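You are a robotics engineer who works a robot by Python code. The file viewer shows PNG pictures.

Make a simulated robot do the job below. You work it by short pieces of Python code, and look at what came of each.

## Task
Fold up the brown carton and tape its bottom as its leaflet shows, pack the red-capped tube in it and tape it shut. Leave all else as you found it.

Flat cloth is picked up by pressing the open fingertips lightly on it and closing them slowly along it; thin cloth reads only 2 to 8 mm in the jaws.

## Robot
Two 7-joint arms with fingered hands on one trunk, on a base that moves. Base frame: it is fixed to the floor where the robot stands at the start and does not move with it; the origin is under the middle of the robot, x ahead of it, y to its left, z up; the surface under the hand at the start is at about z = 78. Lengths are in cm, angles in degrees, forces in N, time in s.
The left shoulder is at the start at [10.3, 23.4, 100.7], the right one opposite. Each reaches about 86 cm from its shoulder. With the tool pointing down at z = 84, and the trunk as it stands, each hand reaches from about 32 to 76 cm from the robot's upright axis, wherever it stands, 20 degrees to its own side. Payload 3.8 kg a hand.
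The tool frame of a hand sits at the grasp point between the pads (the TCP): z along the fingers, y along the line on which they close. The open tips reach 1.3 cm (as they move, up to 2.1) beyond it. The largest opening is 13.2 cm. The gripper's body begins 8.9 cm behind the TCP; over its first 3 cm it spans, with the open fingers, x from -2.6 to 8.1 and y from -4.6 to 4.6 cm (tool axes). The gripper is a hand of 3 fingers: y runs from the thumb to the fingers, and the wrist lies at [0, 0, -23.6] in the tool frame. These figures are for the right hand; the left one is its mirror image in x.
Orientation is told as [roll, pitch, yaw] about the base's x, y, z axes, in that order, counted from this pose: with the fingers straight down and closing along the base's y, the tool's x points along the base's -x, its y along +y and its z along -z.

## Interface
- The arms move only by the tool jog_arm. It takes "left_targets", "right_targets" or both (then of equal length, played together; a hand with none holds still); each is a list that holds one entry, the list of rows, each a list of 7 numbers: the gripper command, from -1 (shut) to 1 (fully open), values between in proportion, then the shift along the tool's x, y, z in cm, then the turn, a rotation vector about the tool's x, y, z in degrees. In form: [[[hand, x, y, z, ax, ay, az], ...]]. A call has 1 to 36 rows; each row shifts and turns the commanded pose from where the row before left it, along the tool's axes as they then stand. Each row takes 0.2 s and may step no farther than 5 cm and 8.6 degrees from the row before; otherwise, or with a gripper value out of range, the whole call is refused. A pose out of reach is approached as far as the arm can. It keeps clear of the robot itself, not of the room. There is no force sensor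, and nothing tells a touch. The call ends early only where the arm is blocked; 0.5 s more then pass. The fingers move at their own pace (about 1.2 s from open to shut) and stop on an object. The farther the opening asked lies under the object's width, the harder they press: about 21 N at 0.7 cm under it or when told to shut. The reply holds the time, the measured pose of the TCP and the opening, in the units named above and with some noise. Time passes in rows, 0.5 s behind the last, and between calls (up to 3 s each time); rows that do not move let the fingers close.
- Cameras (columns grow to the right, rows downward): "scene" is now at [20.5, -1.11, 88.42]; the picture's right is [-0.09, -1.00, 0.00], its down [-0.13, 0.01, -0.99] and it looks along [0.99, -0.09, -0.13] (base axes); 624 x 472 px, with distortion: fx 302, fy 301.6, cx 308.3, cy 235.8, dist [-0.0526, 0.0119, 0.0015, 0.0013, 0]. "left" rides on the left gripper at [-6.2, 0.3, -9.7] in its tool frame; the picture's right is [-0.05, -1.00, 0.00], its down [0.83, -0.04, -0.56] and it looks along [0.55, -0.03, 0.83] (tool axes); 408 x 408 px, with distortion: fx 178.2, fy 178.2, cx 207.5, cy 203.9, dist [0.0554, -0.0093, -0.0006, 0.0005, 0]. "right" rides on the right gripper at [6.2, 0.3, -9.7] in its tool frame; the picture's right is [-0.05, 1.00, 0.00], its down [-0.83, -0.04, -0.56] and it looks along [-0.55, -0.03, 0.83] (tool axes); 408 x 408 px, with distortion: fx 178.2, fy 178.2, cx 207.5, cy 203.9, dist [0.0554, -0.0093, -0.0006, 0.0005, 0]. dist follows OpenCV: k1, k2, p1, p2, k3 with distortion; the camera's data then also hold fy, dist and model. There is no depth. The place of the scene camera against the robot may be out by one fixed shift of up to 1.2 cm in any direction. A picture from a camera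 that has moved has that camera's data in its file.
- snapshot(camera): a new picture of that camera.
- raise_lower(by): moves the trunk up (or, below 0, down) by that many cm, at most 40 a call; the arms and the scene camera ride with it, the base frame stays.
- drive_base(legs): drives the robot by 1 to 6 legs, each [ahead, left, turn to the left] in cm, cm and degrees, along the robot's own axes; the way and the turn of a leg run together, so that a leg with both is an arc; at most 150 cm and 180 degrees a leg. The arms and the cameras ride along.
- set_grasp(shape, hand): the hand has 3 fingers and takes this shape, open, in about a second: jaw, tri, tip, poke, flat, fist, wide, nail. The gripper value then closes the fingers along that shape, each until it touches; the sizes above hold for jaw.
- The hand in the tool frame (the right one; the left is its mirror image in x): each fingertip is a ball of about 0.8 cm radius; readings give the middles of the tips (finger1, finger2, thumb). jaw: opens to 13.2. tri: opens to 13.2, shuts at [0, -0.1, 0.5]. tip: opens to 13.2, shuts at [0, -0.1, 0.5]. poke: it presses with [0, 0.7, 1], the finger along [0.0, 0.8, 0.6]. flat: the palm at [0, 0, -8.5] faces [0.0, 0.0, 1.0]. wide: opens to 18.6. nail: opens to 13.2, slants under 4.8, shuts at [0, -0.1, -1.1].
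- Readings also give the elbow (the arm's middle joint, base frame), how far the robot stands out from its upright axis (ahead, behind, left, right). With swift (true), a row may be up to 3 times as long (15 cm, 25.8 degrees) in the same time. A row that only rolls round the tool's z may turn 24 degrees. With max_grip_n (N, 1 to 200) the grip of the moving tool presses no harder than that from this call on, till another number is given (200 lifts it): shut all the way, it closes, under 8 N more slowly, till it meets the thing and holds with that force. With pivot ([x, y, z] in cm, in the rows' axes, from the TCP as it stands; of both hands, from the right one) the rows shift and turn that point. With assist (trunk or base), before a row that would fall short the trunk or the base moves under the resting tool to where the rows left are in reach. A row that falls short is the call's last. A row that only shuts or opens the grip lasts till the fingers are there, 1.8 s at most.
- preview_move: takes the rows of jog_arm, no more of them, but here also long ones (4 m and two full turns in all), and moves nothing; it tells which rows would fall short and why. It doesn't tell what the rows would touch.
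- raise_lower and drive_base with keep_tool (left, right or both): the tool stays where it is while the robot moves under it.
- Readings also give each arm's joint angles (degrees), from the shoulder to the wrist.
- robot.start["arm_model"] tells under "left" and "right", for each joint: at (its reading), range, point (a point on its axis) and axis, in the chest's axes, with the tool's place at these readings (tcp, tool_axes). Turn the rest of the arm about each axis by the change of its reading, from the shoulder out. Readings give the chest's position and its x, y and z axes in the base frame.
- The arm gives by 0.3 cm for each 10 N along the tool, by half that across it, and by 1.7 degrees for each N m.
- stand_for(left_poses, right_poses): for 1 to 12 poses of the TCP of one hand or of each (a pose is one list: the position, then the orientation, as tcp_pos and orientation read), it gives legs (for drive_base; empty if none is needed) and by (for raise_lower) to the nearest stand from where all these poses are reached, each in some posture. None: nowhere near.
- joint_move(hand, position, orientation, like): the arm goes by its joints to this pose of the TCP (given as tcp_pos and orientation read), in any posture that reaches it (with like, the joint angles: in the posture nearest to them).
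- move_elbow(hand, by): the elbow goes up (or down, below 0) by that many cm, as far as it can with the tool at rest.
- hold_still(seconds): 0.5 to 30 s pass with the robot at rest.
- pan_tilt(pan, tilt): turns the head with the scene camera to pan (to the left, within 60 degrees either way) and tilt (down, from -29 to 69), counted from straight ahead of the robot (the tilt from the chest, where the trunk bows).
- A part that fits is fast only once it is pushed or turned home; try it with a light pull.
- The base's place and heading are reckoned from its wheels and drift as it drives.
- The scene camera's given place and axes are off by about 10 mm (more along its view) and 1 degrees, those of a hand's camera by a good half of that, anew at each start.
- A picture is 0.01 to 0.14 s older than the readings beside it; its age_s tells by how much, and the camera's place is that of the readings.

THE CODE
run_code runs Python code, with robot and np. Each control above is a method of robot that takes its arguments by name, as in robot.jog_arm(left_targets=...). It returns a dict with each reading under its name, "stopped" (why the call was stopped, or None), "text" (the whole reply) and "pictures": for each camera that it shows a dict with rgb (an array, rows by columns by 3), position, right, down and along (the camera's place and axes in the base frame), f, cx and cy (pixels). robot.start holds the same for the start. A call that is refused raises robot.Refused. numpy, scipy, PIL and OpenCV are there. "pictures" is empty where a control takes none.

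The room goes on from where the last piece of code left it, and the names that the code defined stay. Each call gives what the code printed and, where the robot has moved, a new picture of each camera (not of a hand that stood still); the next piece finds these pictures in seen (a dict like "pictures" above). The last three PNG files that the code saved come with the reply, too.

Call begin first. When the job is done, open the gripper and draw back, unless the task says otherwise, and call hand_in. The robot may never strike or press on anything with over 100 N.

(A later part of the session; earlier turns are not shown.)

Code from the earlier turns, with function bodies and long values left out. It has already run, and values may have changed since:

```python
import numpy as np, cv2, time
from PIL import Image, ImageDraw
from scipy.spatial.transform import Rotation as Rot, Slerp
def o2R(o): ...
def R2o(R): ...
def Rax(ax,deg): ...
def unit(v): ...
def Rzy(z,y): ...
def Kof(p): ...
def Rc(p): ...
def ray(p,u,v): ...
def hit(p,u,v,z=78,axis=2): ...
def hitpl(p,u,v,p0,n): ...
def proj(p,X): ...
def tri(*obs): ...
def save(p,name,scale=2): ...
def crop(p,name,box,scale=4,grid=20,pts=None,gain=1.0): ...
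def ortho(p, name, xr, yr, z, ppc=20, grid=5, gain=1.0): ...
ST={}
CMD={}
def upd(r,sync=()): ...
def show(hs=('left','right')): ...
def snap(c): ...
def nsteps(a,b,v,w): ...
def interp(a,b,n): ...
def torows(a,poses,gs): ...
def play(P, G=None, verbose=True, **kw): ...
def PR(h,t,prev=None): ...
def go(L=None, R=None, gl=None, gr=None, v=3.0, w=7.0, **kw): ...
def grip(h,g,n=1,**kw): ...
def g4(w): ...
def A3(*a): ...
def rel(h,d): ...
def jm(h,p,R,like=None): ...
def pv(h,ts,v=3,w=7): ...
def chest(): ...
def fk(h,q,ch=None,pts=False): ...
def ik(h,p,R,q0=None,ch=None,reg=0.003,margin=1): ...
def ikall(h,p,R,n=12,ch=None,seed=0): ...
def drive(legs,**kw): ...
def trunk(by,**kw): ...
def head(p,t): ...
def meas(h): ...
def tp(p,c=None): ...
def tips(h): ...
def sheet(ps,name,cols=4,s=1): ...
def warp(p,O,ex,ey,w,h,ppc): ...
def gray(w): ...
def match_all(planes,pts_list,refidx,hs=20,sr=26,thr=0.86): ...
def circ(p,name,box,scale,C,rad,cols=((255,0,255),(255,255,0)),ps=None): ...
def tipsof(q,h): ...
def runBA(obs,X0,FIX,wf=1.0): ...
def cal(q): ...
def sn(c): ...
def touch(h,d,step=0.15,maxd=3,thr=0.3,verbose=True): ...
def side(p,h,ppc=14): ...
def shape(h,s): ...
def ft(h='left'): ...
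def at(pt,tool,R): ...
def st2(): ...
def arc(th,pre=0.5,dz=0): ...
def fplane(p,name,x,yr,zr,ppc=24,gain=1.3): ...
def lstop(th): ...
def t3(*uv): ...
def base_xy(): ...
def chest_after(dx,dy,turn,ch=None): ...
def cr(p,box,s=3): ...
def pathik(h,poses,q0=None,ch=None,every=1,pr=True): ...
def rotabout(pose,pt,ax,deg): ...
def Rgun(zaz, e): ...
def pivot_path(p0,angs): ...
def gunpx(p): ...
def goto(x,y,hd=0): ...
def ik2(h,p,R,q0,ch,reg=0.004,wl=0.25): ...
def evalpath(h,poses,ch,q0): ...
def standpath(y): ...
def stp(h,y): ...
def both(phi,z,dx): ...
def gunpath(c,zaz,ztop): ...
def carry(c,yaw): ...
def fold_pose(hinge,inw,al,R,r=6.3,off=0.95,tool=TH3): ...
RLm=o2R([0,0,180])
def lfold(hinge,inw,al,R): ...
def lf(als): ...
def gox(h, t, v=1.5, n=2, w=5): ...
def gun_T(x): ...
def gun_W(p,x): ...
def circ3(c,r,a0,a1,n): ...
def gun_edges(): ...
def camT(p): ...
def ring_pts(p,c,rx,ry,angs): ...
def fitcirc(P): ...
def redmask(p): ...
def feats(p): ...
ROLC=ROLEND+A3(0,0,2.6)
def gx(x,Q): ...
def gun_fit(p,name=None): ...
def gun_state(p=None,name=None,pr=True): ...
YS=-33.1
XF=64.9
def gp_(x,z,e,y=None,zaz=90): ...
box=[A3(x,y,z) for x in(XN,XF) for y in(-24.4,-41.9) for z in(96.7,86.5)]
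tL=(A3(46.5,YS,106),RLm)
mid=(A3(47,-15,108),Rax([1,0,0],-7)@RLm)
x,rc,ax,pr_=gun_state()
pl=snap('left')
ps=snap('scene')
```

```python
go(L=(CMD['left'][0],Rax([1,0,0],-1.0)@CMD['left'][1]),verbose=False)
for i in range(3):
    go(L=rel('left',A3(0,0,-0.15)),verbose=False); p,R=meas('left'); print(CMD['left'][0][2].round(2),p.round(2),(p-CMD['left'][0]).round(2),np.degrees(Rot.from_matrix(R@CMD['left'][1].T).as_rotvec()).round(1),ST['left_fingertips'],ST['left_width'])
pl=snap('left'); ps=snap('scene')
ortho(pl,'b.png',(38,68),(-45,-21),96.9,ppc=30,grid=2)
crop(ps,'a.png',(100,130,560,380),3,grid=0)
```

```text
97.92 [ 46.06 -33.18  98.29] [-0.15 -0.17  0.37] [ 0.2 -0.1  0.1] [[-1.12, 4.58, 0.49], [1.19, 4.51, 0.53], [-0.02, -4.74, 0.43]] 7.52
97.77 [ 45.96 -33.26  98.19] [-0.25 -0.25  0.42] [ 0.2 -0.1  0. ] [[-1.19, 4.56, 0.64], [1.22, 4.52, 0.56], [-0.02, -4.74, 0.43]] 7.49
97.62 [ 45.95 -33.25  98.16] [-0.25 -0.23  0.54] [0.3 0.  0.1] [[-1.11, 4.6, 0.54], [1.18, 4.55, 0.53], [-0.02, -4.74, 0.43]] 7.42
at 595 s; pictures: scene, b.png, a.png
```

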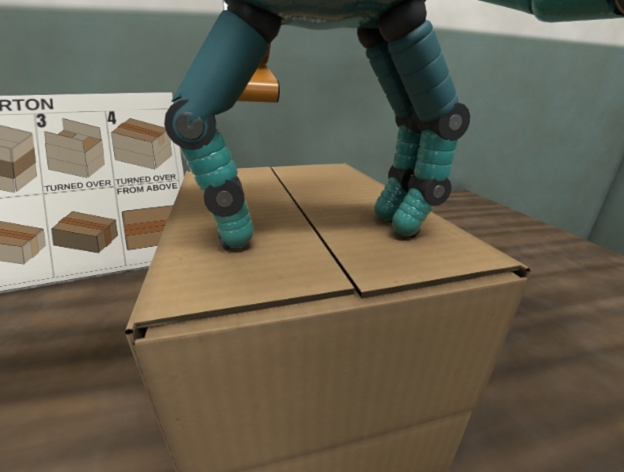

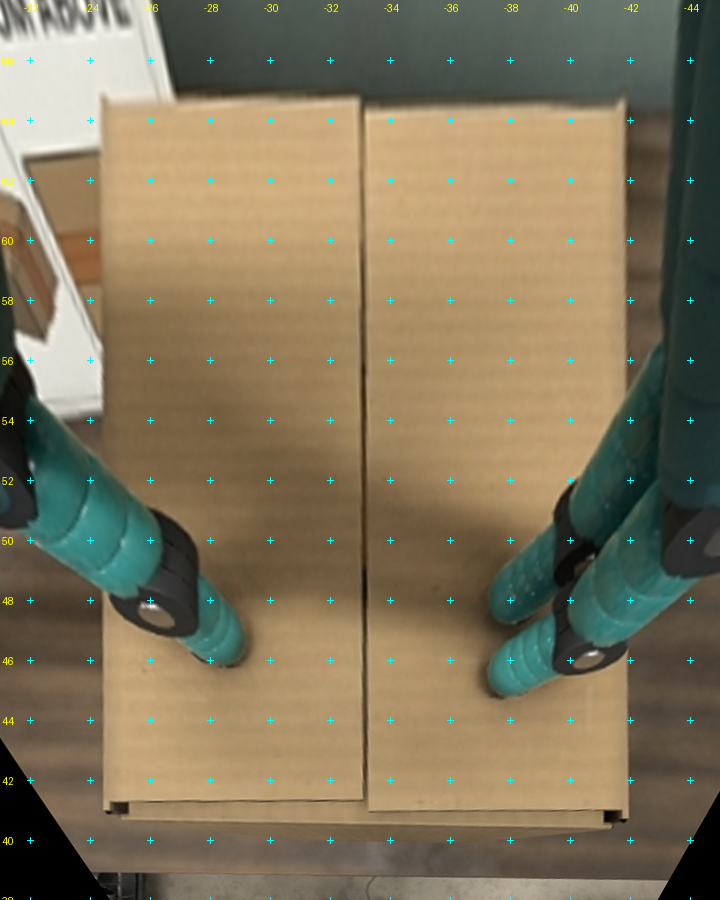

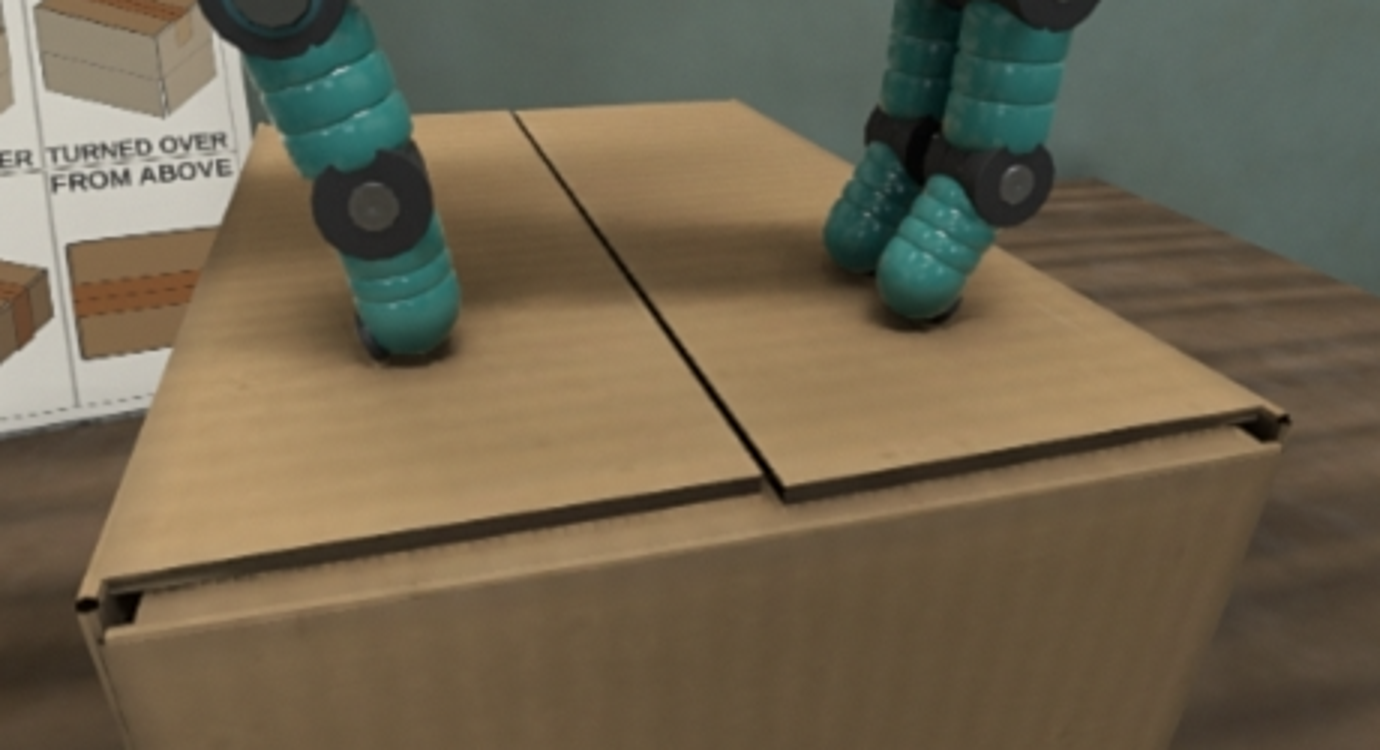

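```python
x0,rc,ax,pr_=gun_state()
RT=gx(x0,ROLC)+A3(0,0,-0.25); print(RT)
TILT=-3.0
def G(x,z,e,y=None,zaz=90):
    R=Rax([0,0,1],zaz-90)@Rax([1,0,0],TILT)@Rgun(90,e)
    return at(A3(x,YS if y is None else y,z),RT,R)
go(R=G(XF+4,99,104),v=1.5,w=2)
x,rc,ax,pr_=gun_state(); pl=snap('left')
go(R=G(XF+3.2,91.4,106),v=1.5,w=2)
x,rc,ax,pr_=gun_state()
crop(pl,'b.png',(120,200,300,408),5,grid=0,pts=[A3(XF+4,YS,99)])
crop(pr_,'c.png',(100,250,300,408),6,grid=0,pts=[rc]+[A3(XF,y,z) for y in(-24.4,-33.1,-41.9) for z in(96.6,86.5)])
```

```text
gun rot [ 1.4  2.9 -0.4] sh [-0.21  0.03  0.11] res 0.39 roller [ 69.51 -32.07 104.2 ] axis [-0.01  1.    0.05]
[-18.82  -3.14   0.97]
R p [ 76.58 -33.11 116.46] z [-0.    1.   -0.05] y [ 0.97 -0.01 -0.24] w 1.68 err [ 0.08  0.04 -0.07] [-0.1 -0.   0.1] q [74.2, 43.7, -17.8, 43.2, 130.4, -81.7, 30.3]
gun rot [ 0.9  4.1 -0.5] sh [-0.21  0.06  0.12] res 0.36 roller [ 69.04 -32.45  98.89] axis [0.   1.   0.02]
R p [ 76.31 -32.94 108.6 ] z [ 0.    1.   -0.05] y [ 0.96 -0.02 -0.27] w 1.68 err [ 0.01  0.23 -0.05] [ 0.2 -0.3 -0.1] q [68.3, 40.1, -16.5, 40.3, 129.3, -82.5, 23.9]
gun rot [ 1.4  3.6 -0.5] sh [-0.2   0.02  0.09] res 0.32 roller [ 68.23 -32.36  91.29] axis [-0.    1.    0.02]
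at 597 s; pictures: scene, right, b.png, c.png
```

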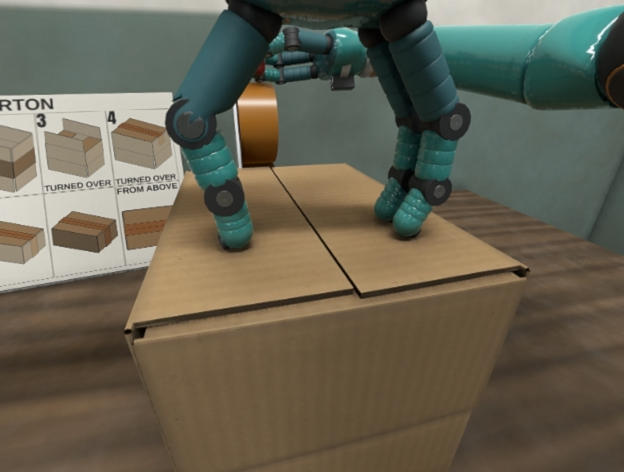

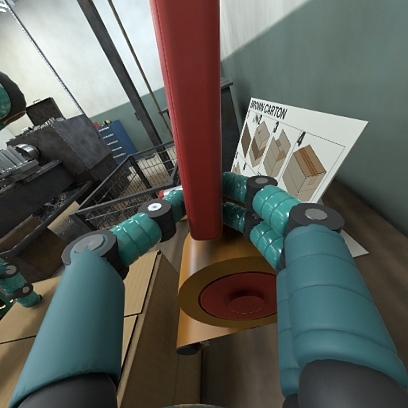

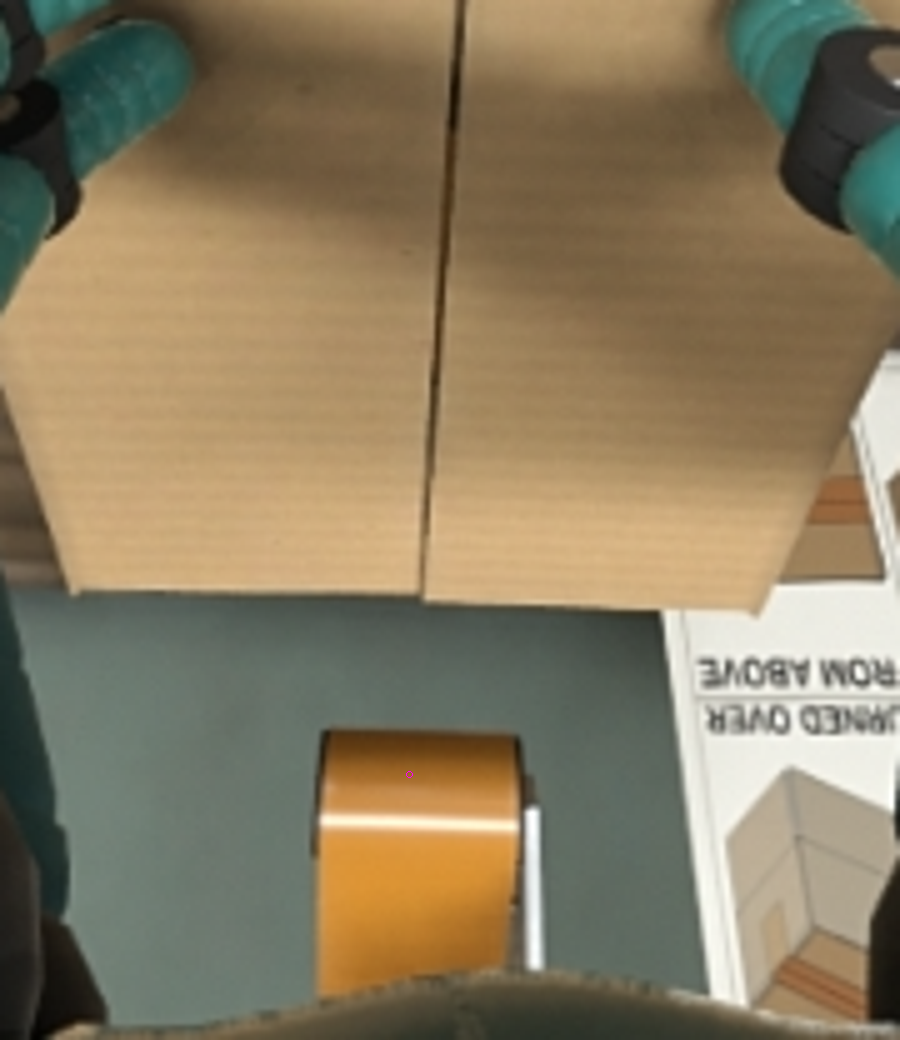

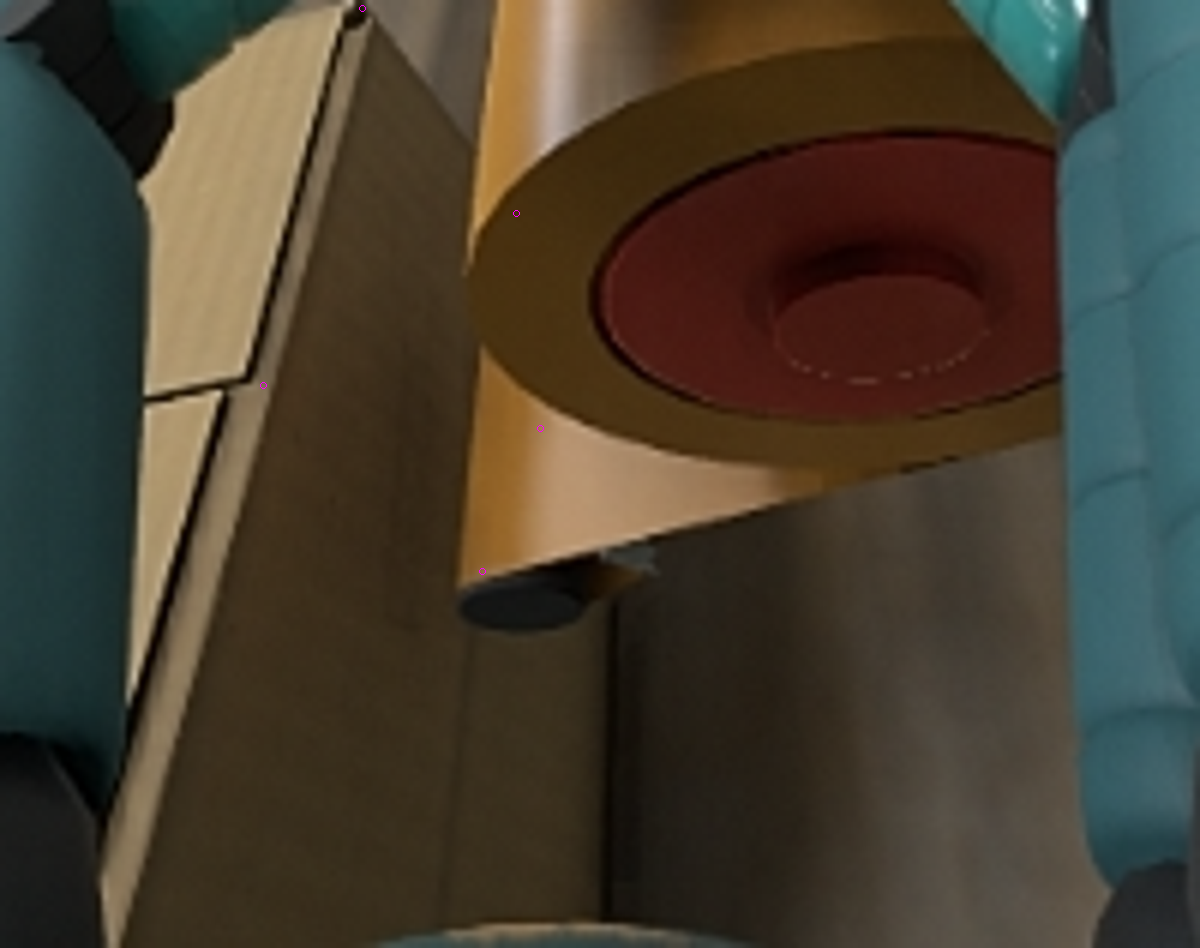

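```python
YG=-33.45
def rstat(tag=''):
    x,rc,ax,p=gun_state(pr=False); P,R=meas('right'); er=np.degrees(Rot.from_matrix(CMD['right'][1].T@R).as_rotvec())
    print(tag,'rot',np.degrees(x[:3]).round(1),'sh',x[3:].round(2),'roller',(rc+R[:,2]*-0.25).round(2),'ax',ax.round(2),'perr',(P-CMD['right'][0]).round(2),'oerr',er.round(1),'w',ST['right_width'],'| L',meas('left')[0].round(2))
    return p
frames=[]
for dx in (1.7,1.2,0.7,0.2,-0.3):
    go(R=G(XF+dx,91.4,106,YG),v=0.8,verbose=False); p=rstat(dx); frames.append(p)
ims=[Image.fromarray(f['rgb'][280:400,130:250]).resize((480,480),Image.LANCZOS) for f in (frames[0],frames[2],frames[4])]
im=Image.new('RGB',(1440,480)); [im.paste(m,(480*i,0)) for i,m in enumerate(ims)]; im.save('c.png')
```

```text
1.7 rot [ 1.5  3.4 -0.7] sh [-0.22  0.02  0.11] roller [ 66.58 -33.14  91.41] ax [-0.01  1.    0.01] perr [-0.02  0.12  0.03] oerr [0.  0.1 0.2] w 1.68 | L [ 45.95 -33.26  98.2 ]
1.2 rot [ 1.8  3.4 -1. ] sh [-0.24  0.02  0.11] roller [ 66.28 -33.09  91.06] ax [-0.01  1.    0.02] perr [ 0.01  0.16 -0.22] oerr [-0.2  0.2 -0. ] w 1.68 | L [ 45.95 -33.25  98.18]
0.7 rot [ 1.3  3.8 -2.3] sh [-0.21  0.03  0.1 ] roller [ 66.19 -32.99  91.03] ax [-0.01  1.    0.02] perr [ 0.02  0.14 -0.1 ] oerr [ 0.   0.1 -0.1] w 1.68 | L [ 45.96 -33.23  98.18]
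0.2 rot [ 1.2  4.1 -3.7] sh [-0.22  0.05  0.11] roller [ 66.24 -32.82  90.94] ax [-0.    1.    0.02] perr [0.1  0.21 0.02] oerr [-0.1  0.1 -0.1] w 1.69 | L [ 45.96 -33.29  98.2 ]
-0.3 rot [ 2.4  4.3 -5.3] sh [-0.22  0.09  0.1 ] roller [ 66.31 -32.81  90.72] ax [-0.02  1.    0.03] perr [0.05 0.19 0.03] oerr [-0.1  0.1 -0.5] w 1.71 | L [ 45.96 -33.26  98.17]
at 601 s; pictures: scene, right, c.png
```

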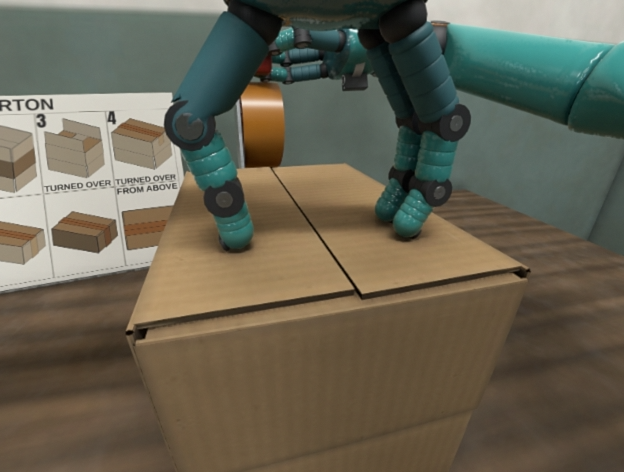

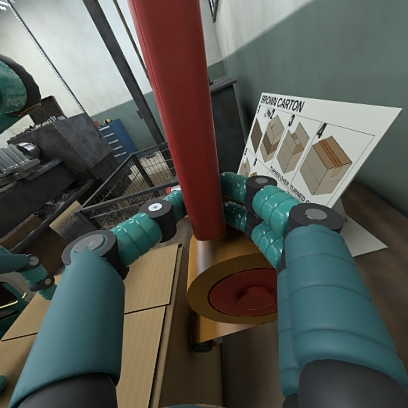

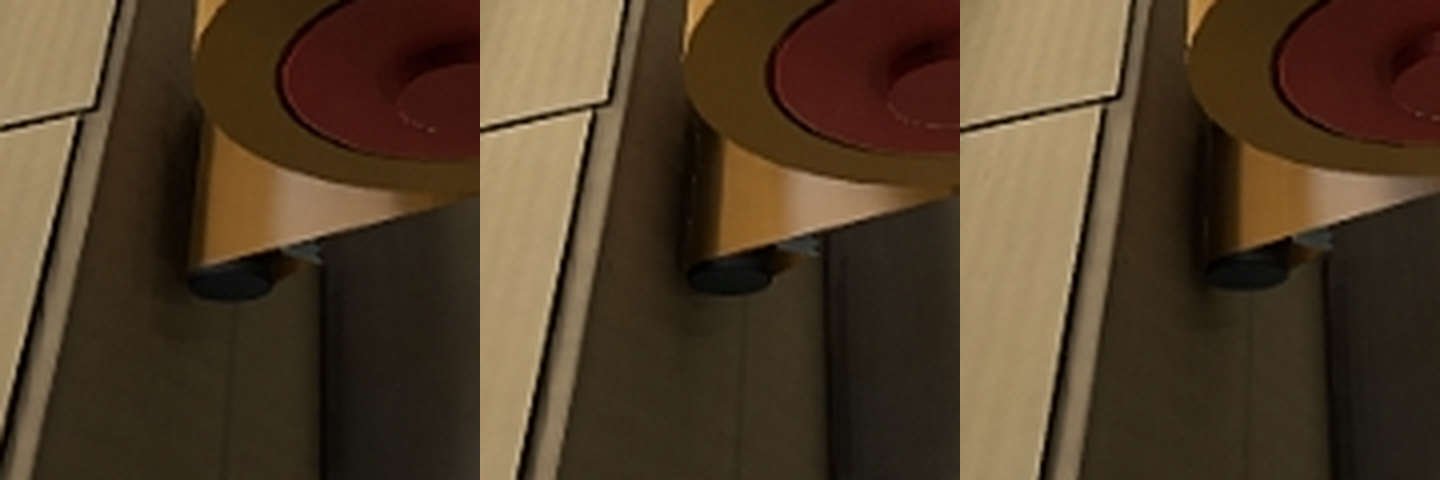

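```python
def strip(frames,name,box=(130,280,270,400),sc=4,gain=1.5):
    w,h=(box[2]-box[0])*sc,(box[3]-box[1])*sc
    im=Image.new('RGB',(w*len(frames),h))
    for i,f in enumerate(frames):
        a=np.clip(f['rgb'][box[1]:box[3],box[0]:box[2]]*float(gain),0,255).astype('u1'); im.paste(Image.fromarray(a).resize((w,h),Image.LANCZOS),(w*i,0))
    im.save(name)
frames=[]
for dx,z in ((-1.0,91.6),(-1.0,92.6),(-1.0,93.6)):
    go(R=G(XF+dx,z,106,YG-0.2),v=0.6,verbose=False); p=rstat((dx,z)); frames.append(p)
strip(frames,'c.png')
```

```text
(-1.0, 91.6) rot [ 1.9  5.1 -7.2] sh [-0.2   0.11  0.07] roller [ 66.34 -32.83  90.61] ax [-0.01  1.    0.04] perr [ 0.11  0.15 -0.07] oerr [-0.1  0.1 -0.6] w 1.72 | L [ 45.96 -33.27  98.2 ]
(-1.0, 92.6) rot [ 2.3  4.5 -7.4] sh [-0.19  0.12  0.06] roller [ 66.32 -33.07  91.65] ax [-0.02  1.    0.03] perr [-0.02  0.12 -0.01] oerr [-0.1  0.1 -0.7] w 1.72 | L [ 45.96 -33.26  98.2 ]
(-1.0, 93.6) rot [ 2.3  4.3 -7.5] sh [-0.17  0.12  0.06] roller [ 66.38 -33.21  92.67] ax [-0.02  1.    0.03] perr [ 0.03  0.05 -0.  ] oerr [-0.1  0.1 -0.7] w 1.72 | L [ 45.95 -33.26  98.18]
at 604 s; pictures: scene, right, c.png
```

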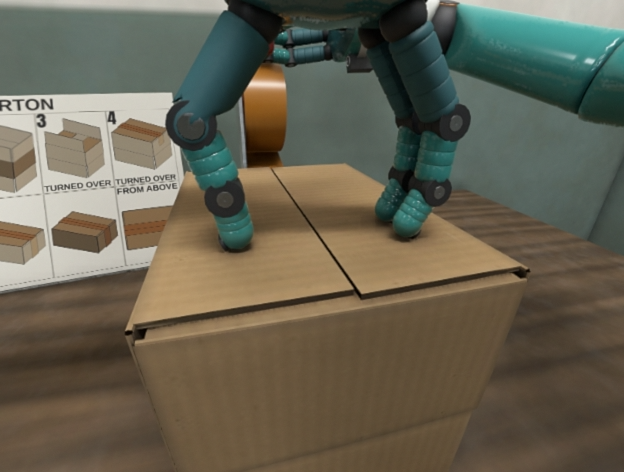

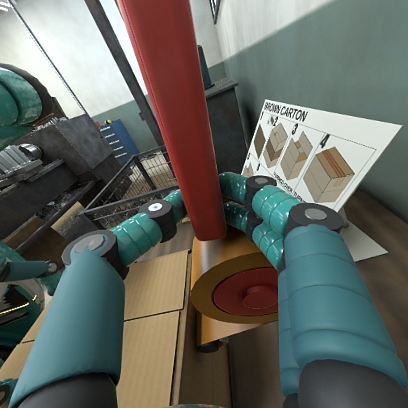

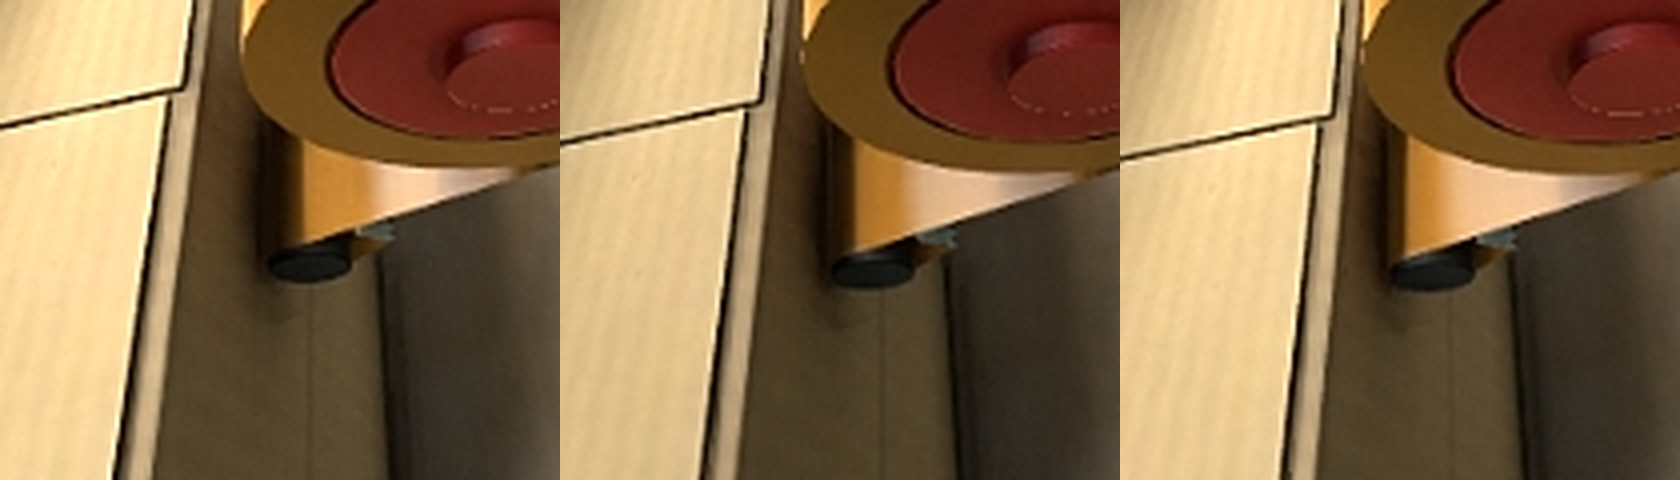

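```python
frames=[]
for dx,z,e in ((-0.5,91.8,109),(-1.5,92.1,111),(-2.1,92.4,112),(-2.7,92.6,113)):
    go(R=G(XF+dx,z,e,YG-0.3),v=0.6,w=2,verbose=False); p=rstat((dx,z,e)); frames.append(p)
strip(frames,'c.png',box=(150,280,270,400),sc=3); show(['right'])
```

```text
(-0.5, 91.8, 109) rot [ 2.4  4.3 -5.8] sh [-0.22  0.12  0.08] roller [ 66.16 -33.25  90.88] ax [-0.02  1.    0.03] perr [-0.05  0.16 -0.05] oerr [ 0.1 -0.  -0.4] w 1.71 | L [ 45.95 -33.25  98.17]
(-1.5, 92.1, 111) rot [ 2.5  4.3 -8.9] sh [-0.25  0.12  0.09] roller [ 66.22 -33.29  90.53] ax [-0.02  1.    0.03] perr [ 0.05  0.06 -0.17] oerr [-0.1  0.1 -0.7] w 1.71 | L [ 45.95 -33.25  98.17]
(-2.1, 92.4, 112) rot [  1.4   4.7 -10.4] sh [-0.13  0.14  0.01] roller [ 66.22 -33.35  90.82] ax [-0.    1.    0.03] perr [ 0.08 -0.01 -0.04] oerr [-0.1 -0.1 -0.9] w 1.71 | L [ 45.95 -33.26  98.19]
(-2.7, 92.6, 113) rot [  1.6   4.5 -12.5] sh [-0.02  0.15 -0.08] roller [ 66.3  -33.28  90.91] ax [0.   1.   0.03] perr [0.12 0.18 0.04] oerr [-0.3 -0.  -0.7] w 1.69 | L [ 45.95 -33.25  98.19]
R p [ 72.56 -33.7  108.76] z [ 0.    1.   -0.05] y [ 0.93 -0.03 -0.38] w 1.69 err [0.12 0.18 0.04] [-0.1 -0.7 -0.2] q [58.2, 45.3, -16.0, 60.3, 132.0, -74.9, 37.1]
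at 607 s; pictures: scene, right, c.png
```

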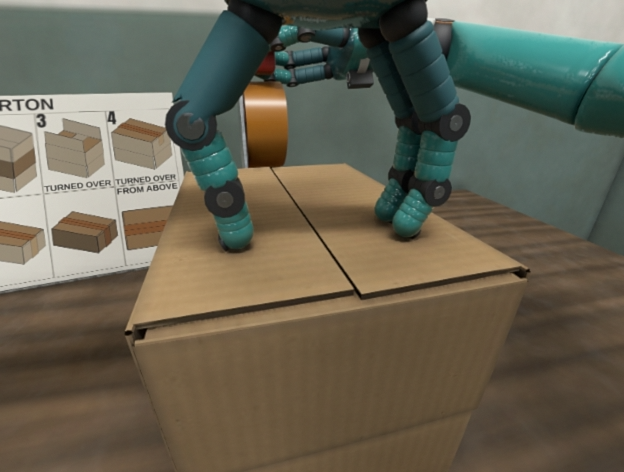

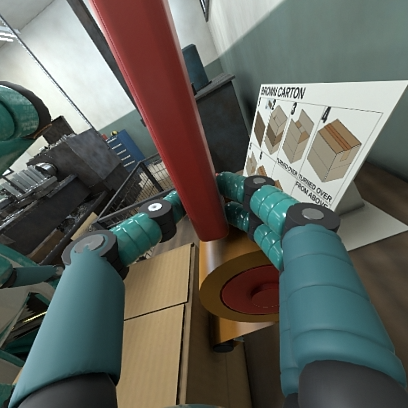

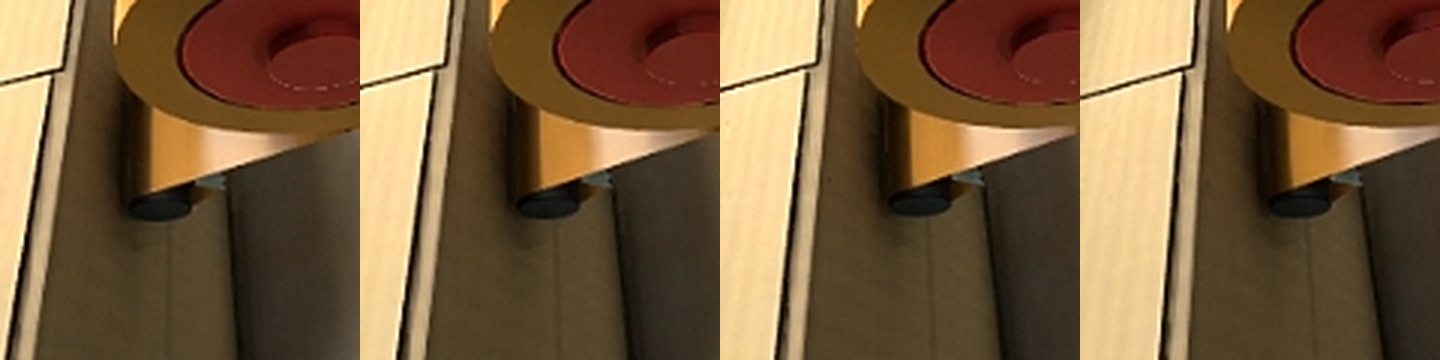

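```python
frames=[]
for dx,z,e in ((-2.7,93.6,113),(-2.7,94.8,113)):
    go(R=G(XF+dx,z,e,YG-0.3),v=0.6,w=2,verbose=False); p=rstat((dx,z,e)); frames.append(p)
strip(frames,'c.png',box=(160,290,270,408),sc=6,gain=2.0)
```

```text
(-2.7, 93.6, 113) rot [  1.2   4.4 -12.8] sh [ 0.09  0.18 -0.14] roller [ 66.3  -33.43  91.83] ax [0.   1.   0.03] perr [-0.07  0.12 -0.08] oerr [-0.1 -0.  -0.8] w 1.68 | L [ 45.94 -33.26  98.19]
(-2.7, 94.8, 113) rot [  2.2   4.4 -12.5] sh [ 0.01  0.14 -0.12] roller [ 66.29 -33.53  92.97] ax [-0.01  1.    0.03] perr [ 0.09  0.03 -0.12] oerr [-0.2 -0.  -0.8] w 1.68 | L [ 45.95 -33.23  98.17]
at 608 s; pictures: scene, right, c.png
```

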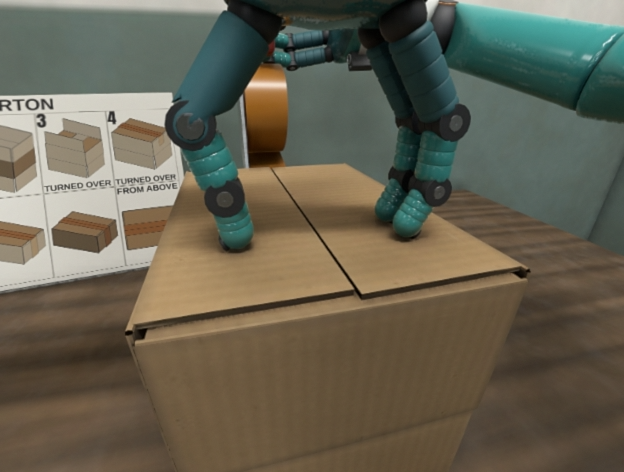

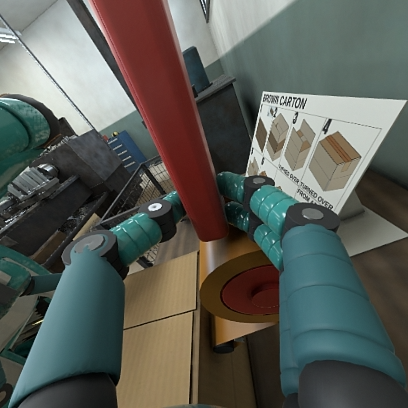

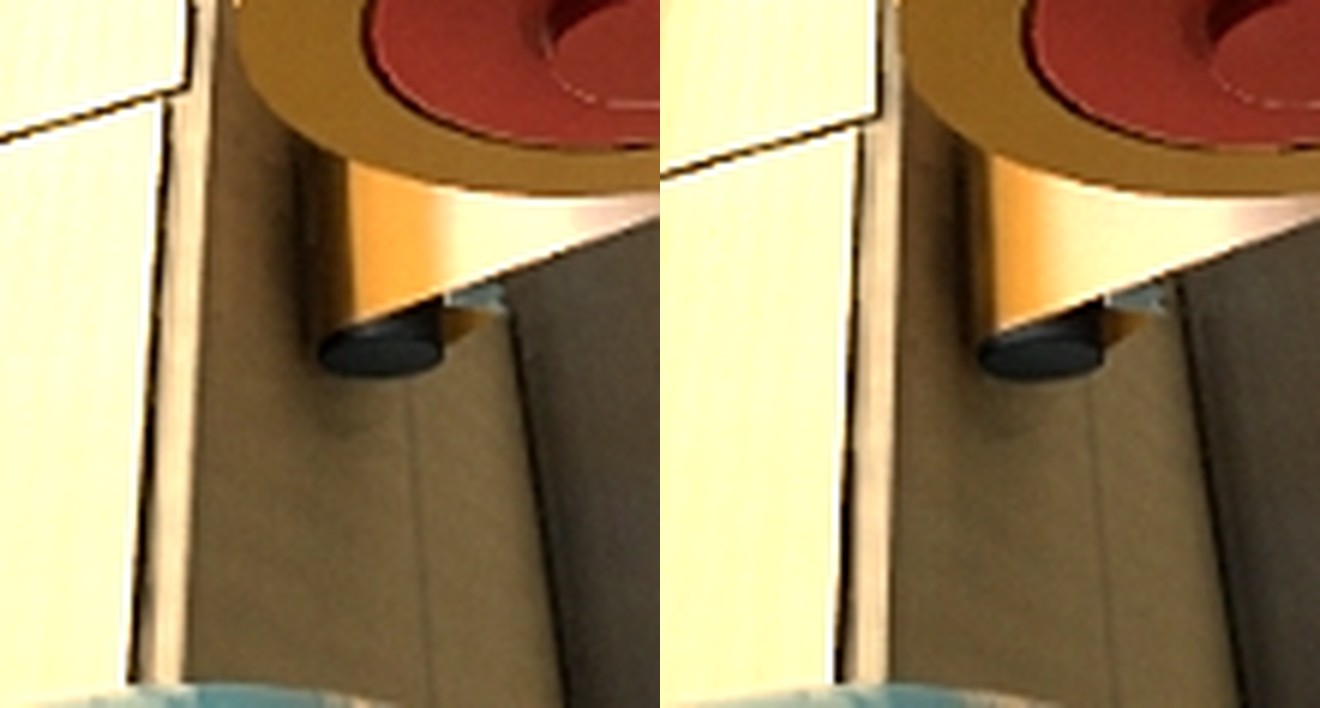

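```python
frames=[]
for dx,z,e in ((-2.7,96.0,113),(-2.7,97.2,113)):
    go(R=G(XF+dx,z,e,YG-0.2),v=0.6,w=2,verbose=False); p=rstat((dx,z,e)); frames.append(p)
strip(frames,'c.png',box=(160,290,270,408),sc=6,gain=2.0)
p=frames[-1]; crop(p,'b.png',(170,300,270,408),9,grid=0,gain=2.0,pts=[A3(65.0,y,z) for y in (-35.7,-30.9) for z in (90.8,93,95.5)])
```

```text
(-2.7, 96.0, 113) rot [  2.1   4.3 -12.6] sh [-0.07  0.13 -0.07] roller [ 66.2  -33.58  94.03] ax [-0.01  1.    0.03] perr [ 0.06 -0.13 -0.19] oerr [-0.3 -0.1 -0.7] w 1.67 | L [ 45.95 -33.24  98.17]
(-2.7, 97.2, 113) rot [  1.5   4.6 -12.8] sh [ 0.01  0.15 -0.13] roller [ 66.26 -33.2   95.39] ax [0.   1.   0.03] perr [-0.02  0.2  -0.08] oerr [-0.3 -0.1 -0.7] w 1.68 | L [ 45.95 -33.24  98.19]
at 610 s; pictures: scene, right, c.png, b.png
```

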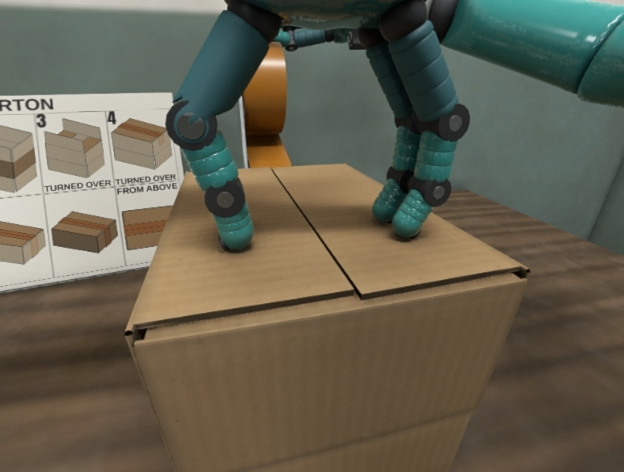

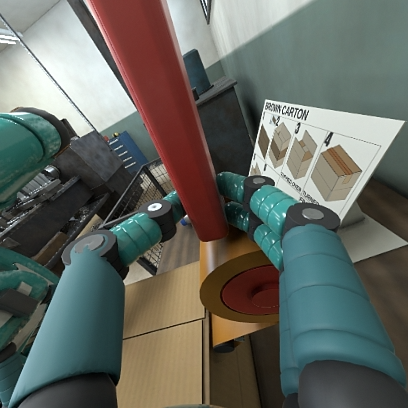

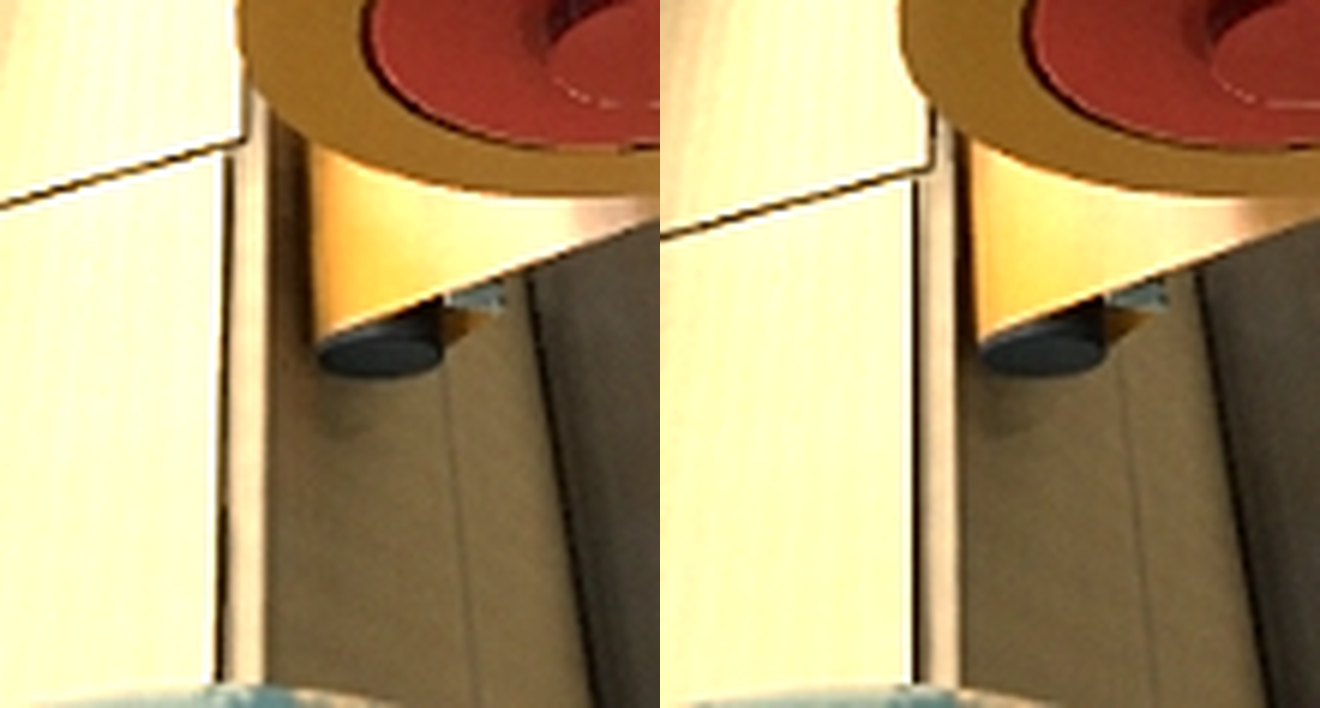

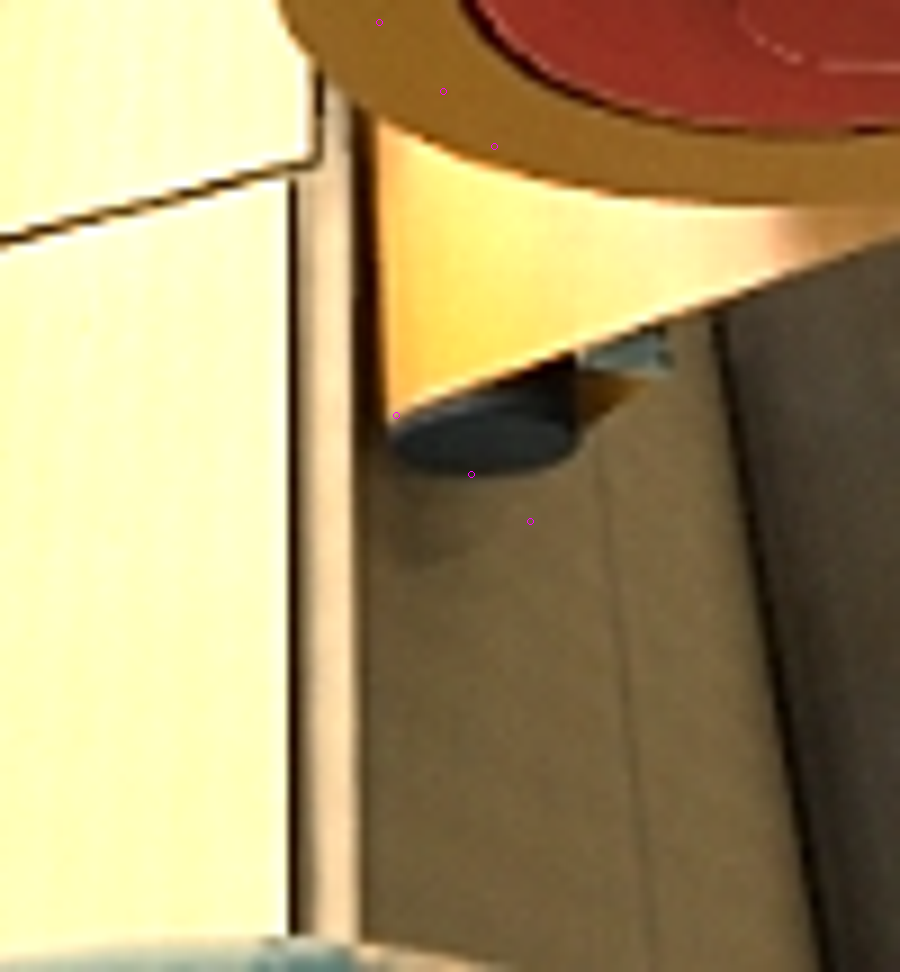

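```python
def oerr_avg(h,n=4):
    E=[];Pp=[]
    for i in range(n):
        upd(robot.hold_still(seconds=0.5)); P,R=meas(h); E.append(np.degrees(Rot.from_matrix(CMD[h][1].T@R).as_rotvec())); Pp.append(P-CMD[h][0])
    return np.mean(E,0).round(2),np.mean(Pp,0).round(2)
go(R=G(XF-2.7,92.9,114,YG-0.2),v=0.8,w=2,verbose=False); rstat('back'); print(oerr_avg('right'))
frames=[]
for dx,z,e in ((-3.2,93.2,115.5),(-3.7,93.5,117),(-4.2,93.8,118.5),(-4.7,94.1,120)):
    go(R=G(XF+dx,z,e,YG-0.2),v=0.6,w=2,verbose=False); p=rstat((dx,z,e)); frames.append(p); print('   ',oerr_avg('right',3))
    x,_,_,_=gun_state(p,pr=False)
    if abs(x[3])>0.6 or abs(np.degrees(x[1]))>9: print('slip?'); break
strip(frames,'c.png',box=(180,280,300,400),sc=3,gain=1.8)
```

```text
back rot [  1.8   5.1 -12.5] sh [-0.04  0.13 -0.09] roller [ 66.19 -33.11  91.14] ax [0.   1.   0.04] perr [0.08 0.03 0.05] oerr [-0.4  0.2 -0.8] w 1.68 | L [ 45.95 -33.25  98.19]
(array([-0.35,  0.14, -0.76]), array([0.07, 0.04, 0.06]))
(-3.2, 93.2, 115.5) rot [  1.6   5.6 -13.9] sh [ 0.2   0.14 -0.29] roller [ 66.3  -33.17  91.32] ax [0.01 1.   0.05] perr [ 0.15  0.   -0.02] oerr [-0.3  0.1 -0.9] w 1.71 | L [ 45.95 -33.27  98.16]
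    (array([-0.36,  0.09, -0.83]), array([ 0.13,  0.01, -0.02]))
(-3.7, 93.5, 117) rot [  2.1   5.9 -14.6] sh [ 0.15  0.14 -0.28] roller [ 65.98 -32.97  91.34] ax [0.   1.   0.06] perr [ 0.14  0.14 -0.04] oerr [-0.1  0.1 -1.1] w 1.7 | L [ 45.95 -33.27  98.19]
    (array([-0.03,  0.03, -1.06]), array([ 0.13,  0.13, -0.04]))
(-4.2, 93.8, 118.5) rot [  1.9   6.  -16.1] sh [ 0.24  0.16 -0.37] roller [ 66.   -32.96  91.48] ax [0.01 1.   0.06] perr [0.14 0.18 0.06] oerr [-0.1  0.1 -1.2] w 1.73 | L [ 45.95 -33.27  98.18]
    (array([-0.2 ,  0.13, -1.17]), array([0.14, 0.2 , 0.05]))
(-4.7, 94.1, 120) rot [  2.2   6.4 -18. ] sh [ 0.34  0.18 -0.49] roller [ 65.99 -33.11  91.5 ] ax [0.01 1.   0.07] perr [0.08 0.02 0.03] oerr [-0.2  0.1 -1.1] w 1.7 | L [ 45.94 -33.24  98.17]
    (array([-0.37,  0.12, -1.33]), array([0.07, 0.04, 0.04]))
at 622 s; pictures: scene, right, c.png
```

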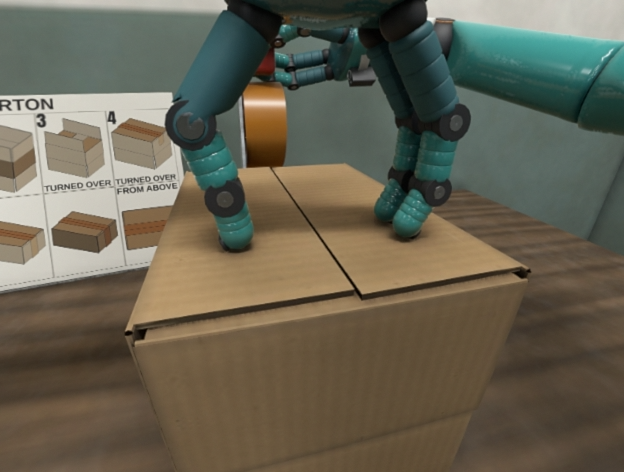

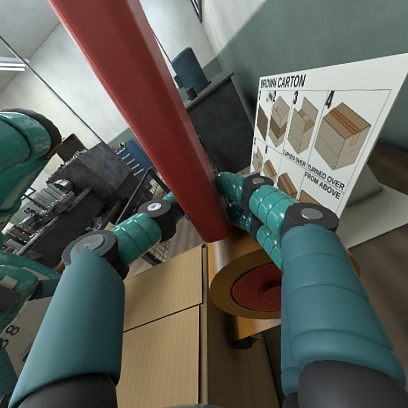

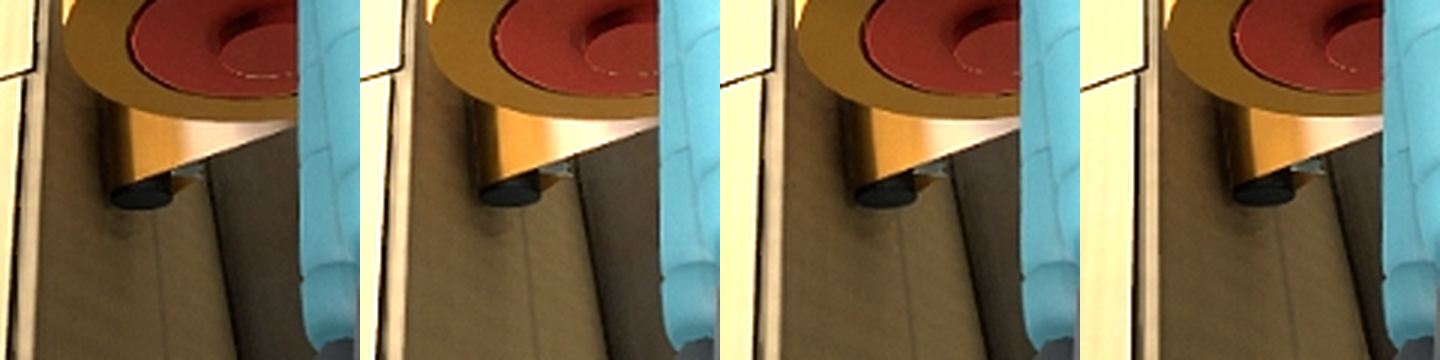

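```python
frames=[]
for dx,z,e in ((-4.7,95.4,120),(-4.7,96.7,120),(-4.7,98.0,120)):
    go(R=G(XF+dx,z,e,YG-0.2),v=0.6,w=2,verbose=False); p=rstat((dx,z,e)); frames.append(p)
    x,_,_,_=gun_state(p,pr=False)
    if abs(np.degrees(x[2]))>21 or abs(np.degrees(x[1]))>10: print('slip?'); break
p=frames[-1]; crop(p,'b.png',(180,300,290,408),9,grid=0,gain=2.0,pts=[A3(65.0,y,z) for y in (-35.7,-30.9) for z in (91.4,93,95.5)])
```

```text
(-4.7, 95.4, 120) rot [  3.    6.7 -18.2] sh [ 0.26  0.18 -0.48] roller [ 66.08 -32.9   92.74] ax [-0.    1.    0.08] perr [0.11 0.12 0.08] oerr [-0.3  0.2 -1.2] w 1.7 | L [ 46.06 -33.01  98.15]
(-4.7, 96.7, 120) rot [  3.5   6.4 -18.4] sh [ 0.23  0.17 -0.45] roller [ 66.06 -33.21  93.84] ax [-0.01  1.    0.07] perr [ 0.04 -0.08 -0.07] oerr [-0.3  0.1 -1.3] w 1.7 | L [ 46.05 -33.05  98.13]
(-4.7, 98.0, 120) rot [  3.8   6.5 -18.3] sh [ 0.18  0.16 -0.45] roller [ 65.93 -33.04  94.97] ax [-0.02  1.    0.08] perr [ 0.03  0.07 -0.23] oerr [-0.1  0.1 -1.1] w 1.7 | L [ 46.   -33.28  98.32]
at 625 s; pictures: scene, right, b.png
```

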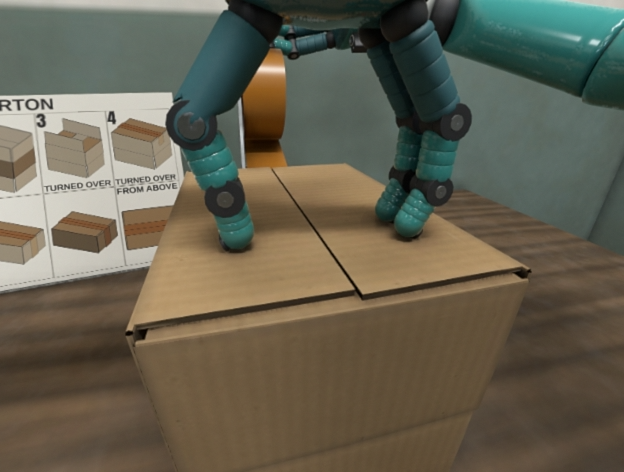

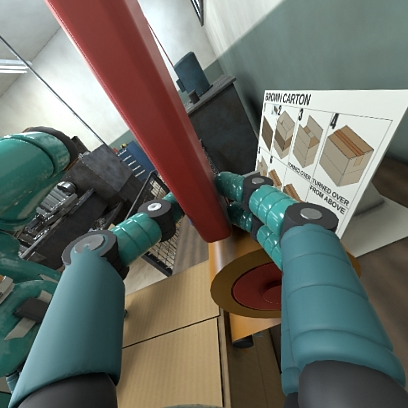

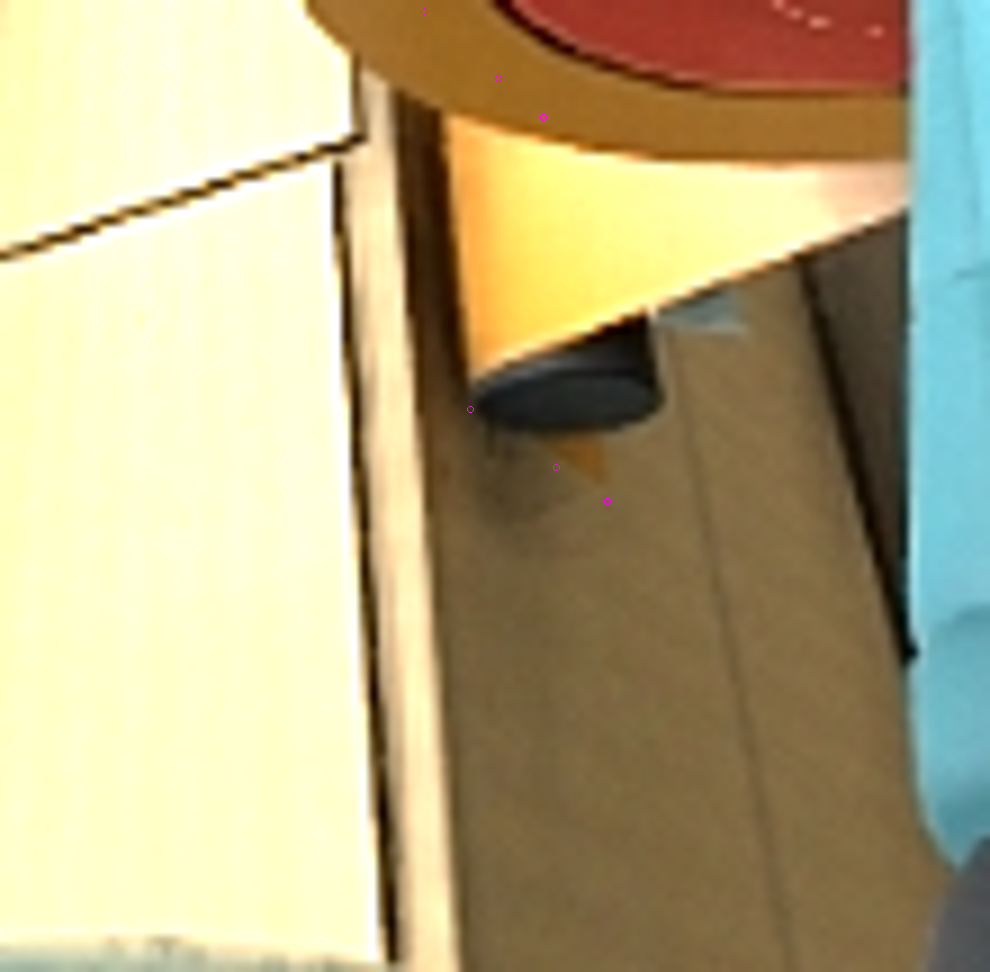

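```python
strip(frames,'c.png',box=(190,300,290,400),sc=5,gain=2.0)
pl2=snap('left'); ps2=snap('scene')
ortho(pl2,'b.png',(38,70),(-45,-21),96.9,ppc=30,grid=2)
a=ps['rgb'].astype(float); b=ps2['rgb'].astype(float)
mix=np.dstack([a[...,0],b[...,0],b[...,0]]).astype('u1')
Image.fromarray(mix[130:470,100:560]).resize((1380,1020),Image.LANCZOS).save('a.png')
print(oerr_avg('right',3),oerr_avg('left',2))
```

```text
(array([-0.17,  0.09, -1.13]), array([ 0.04,  0.07, -0.21])) (array([ 0.3,  0.1, -0. ]), array([-0.21, -0.26,  0.68]))
at 628 s; pictures: scene, c.png, b.png, a.png
```

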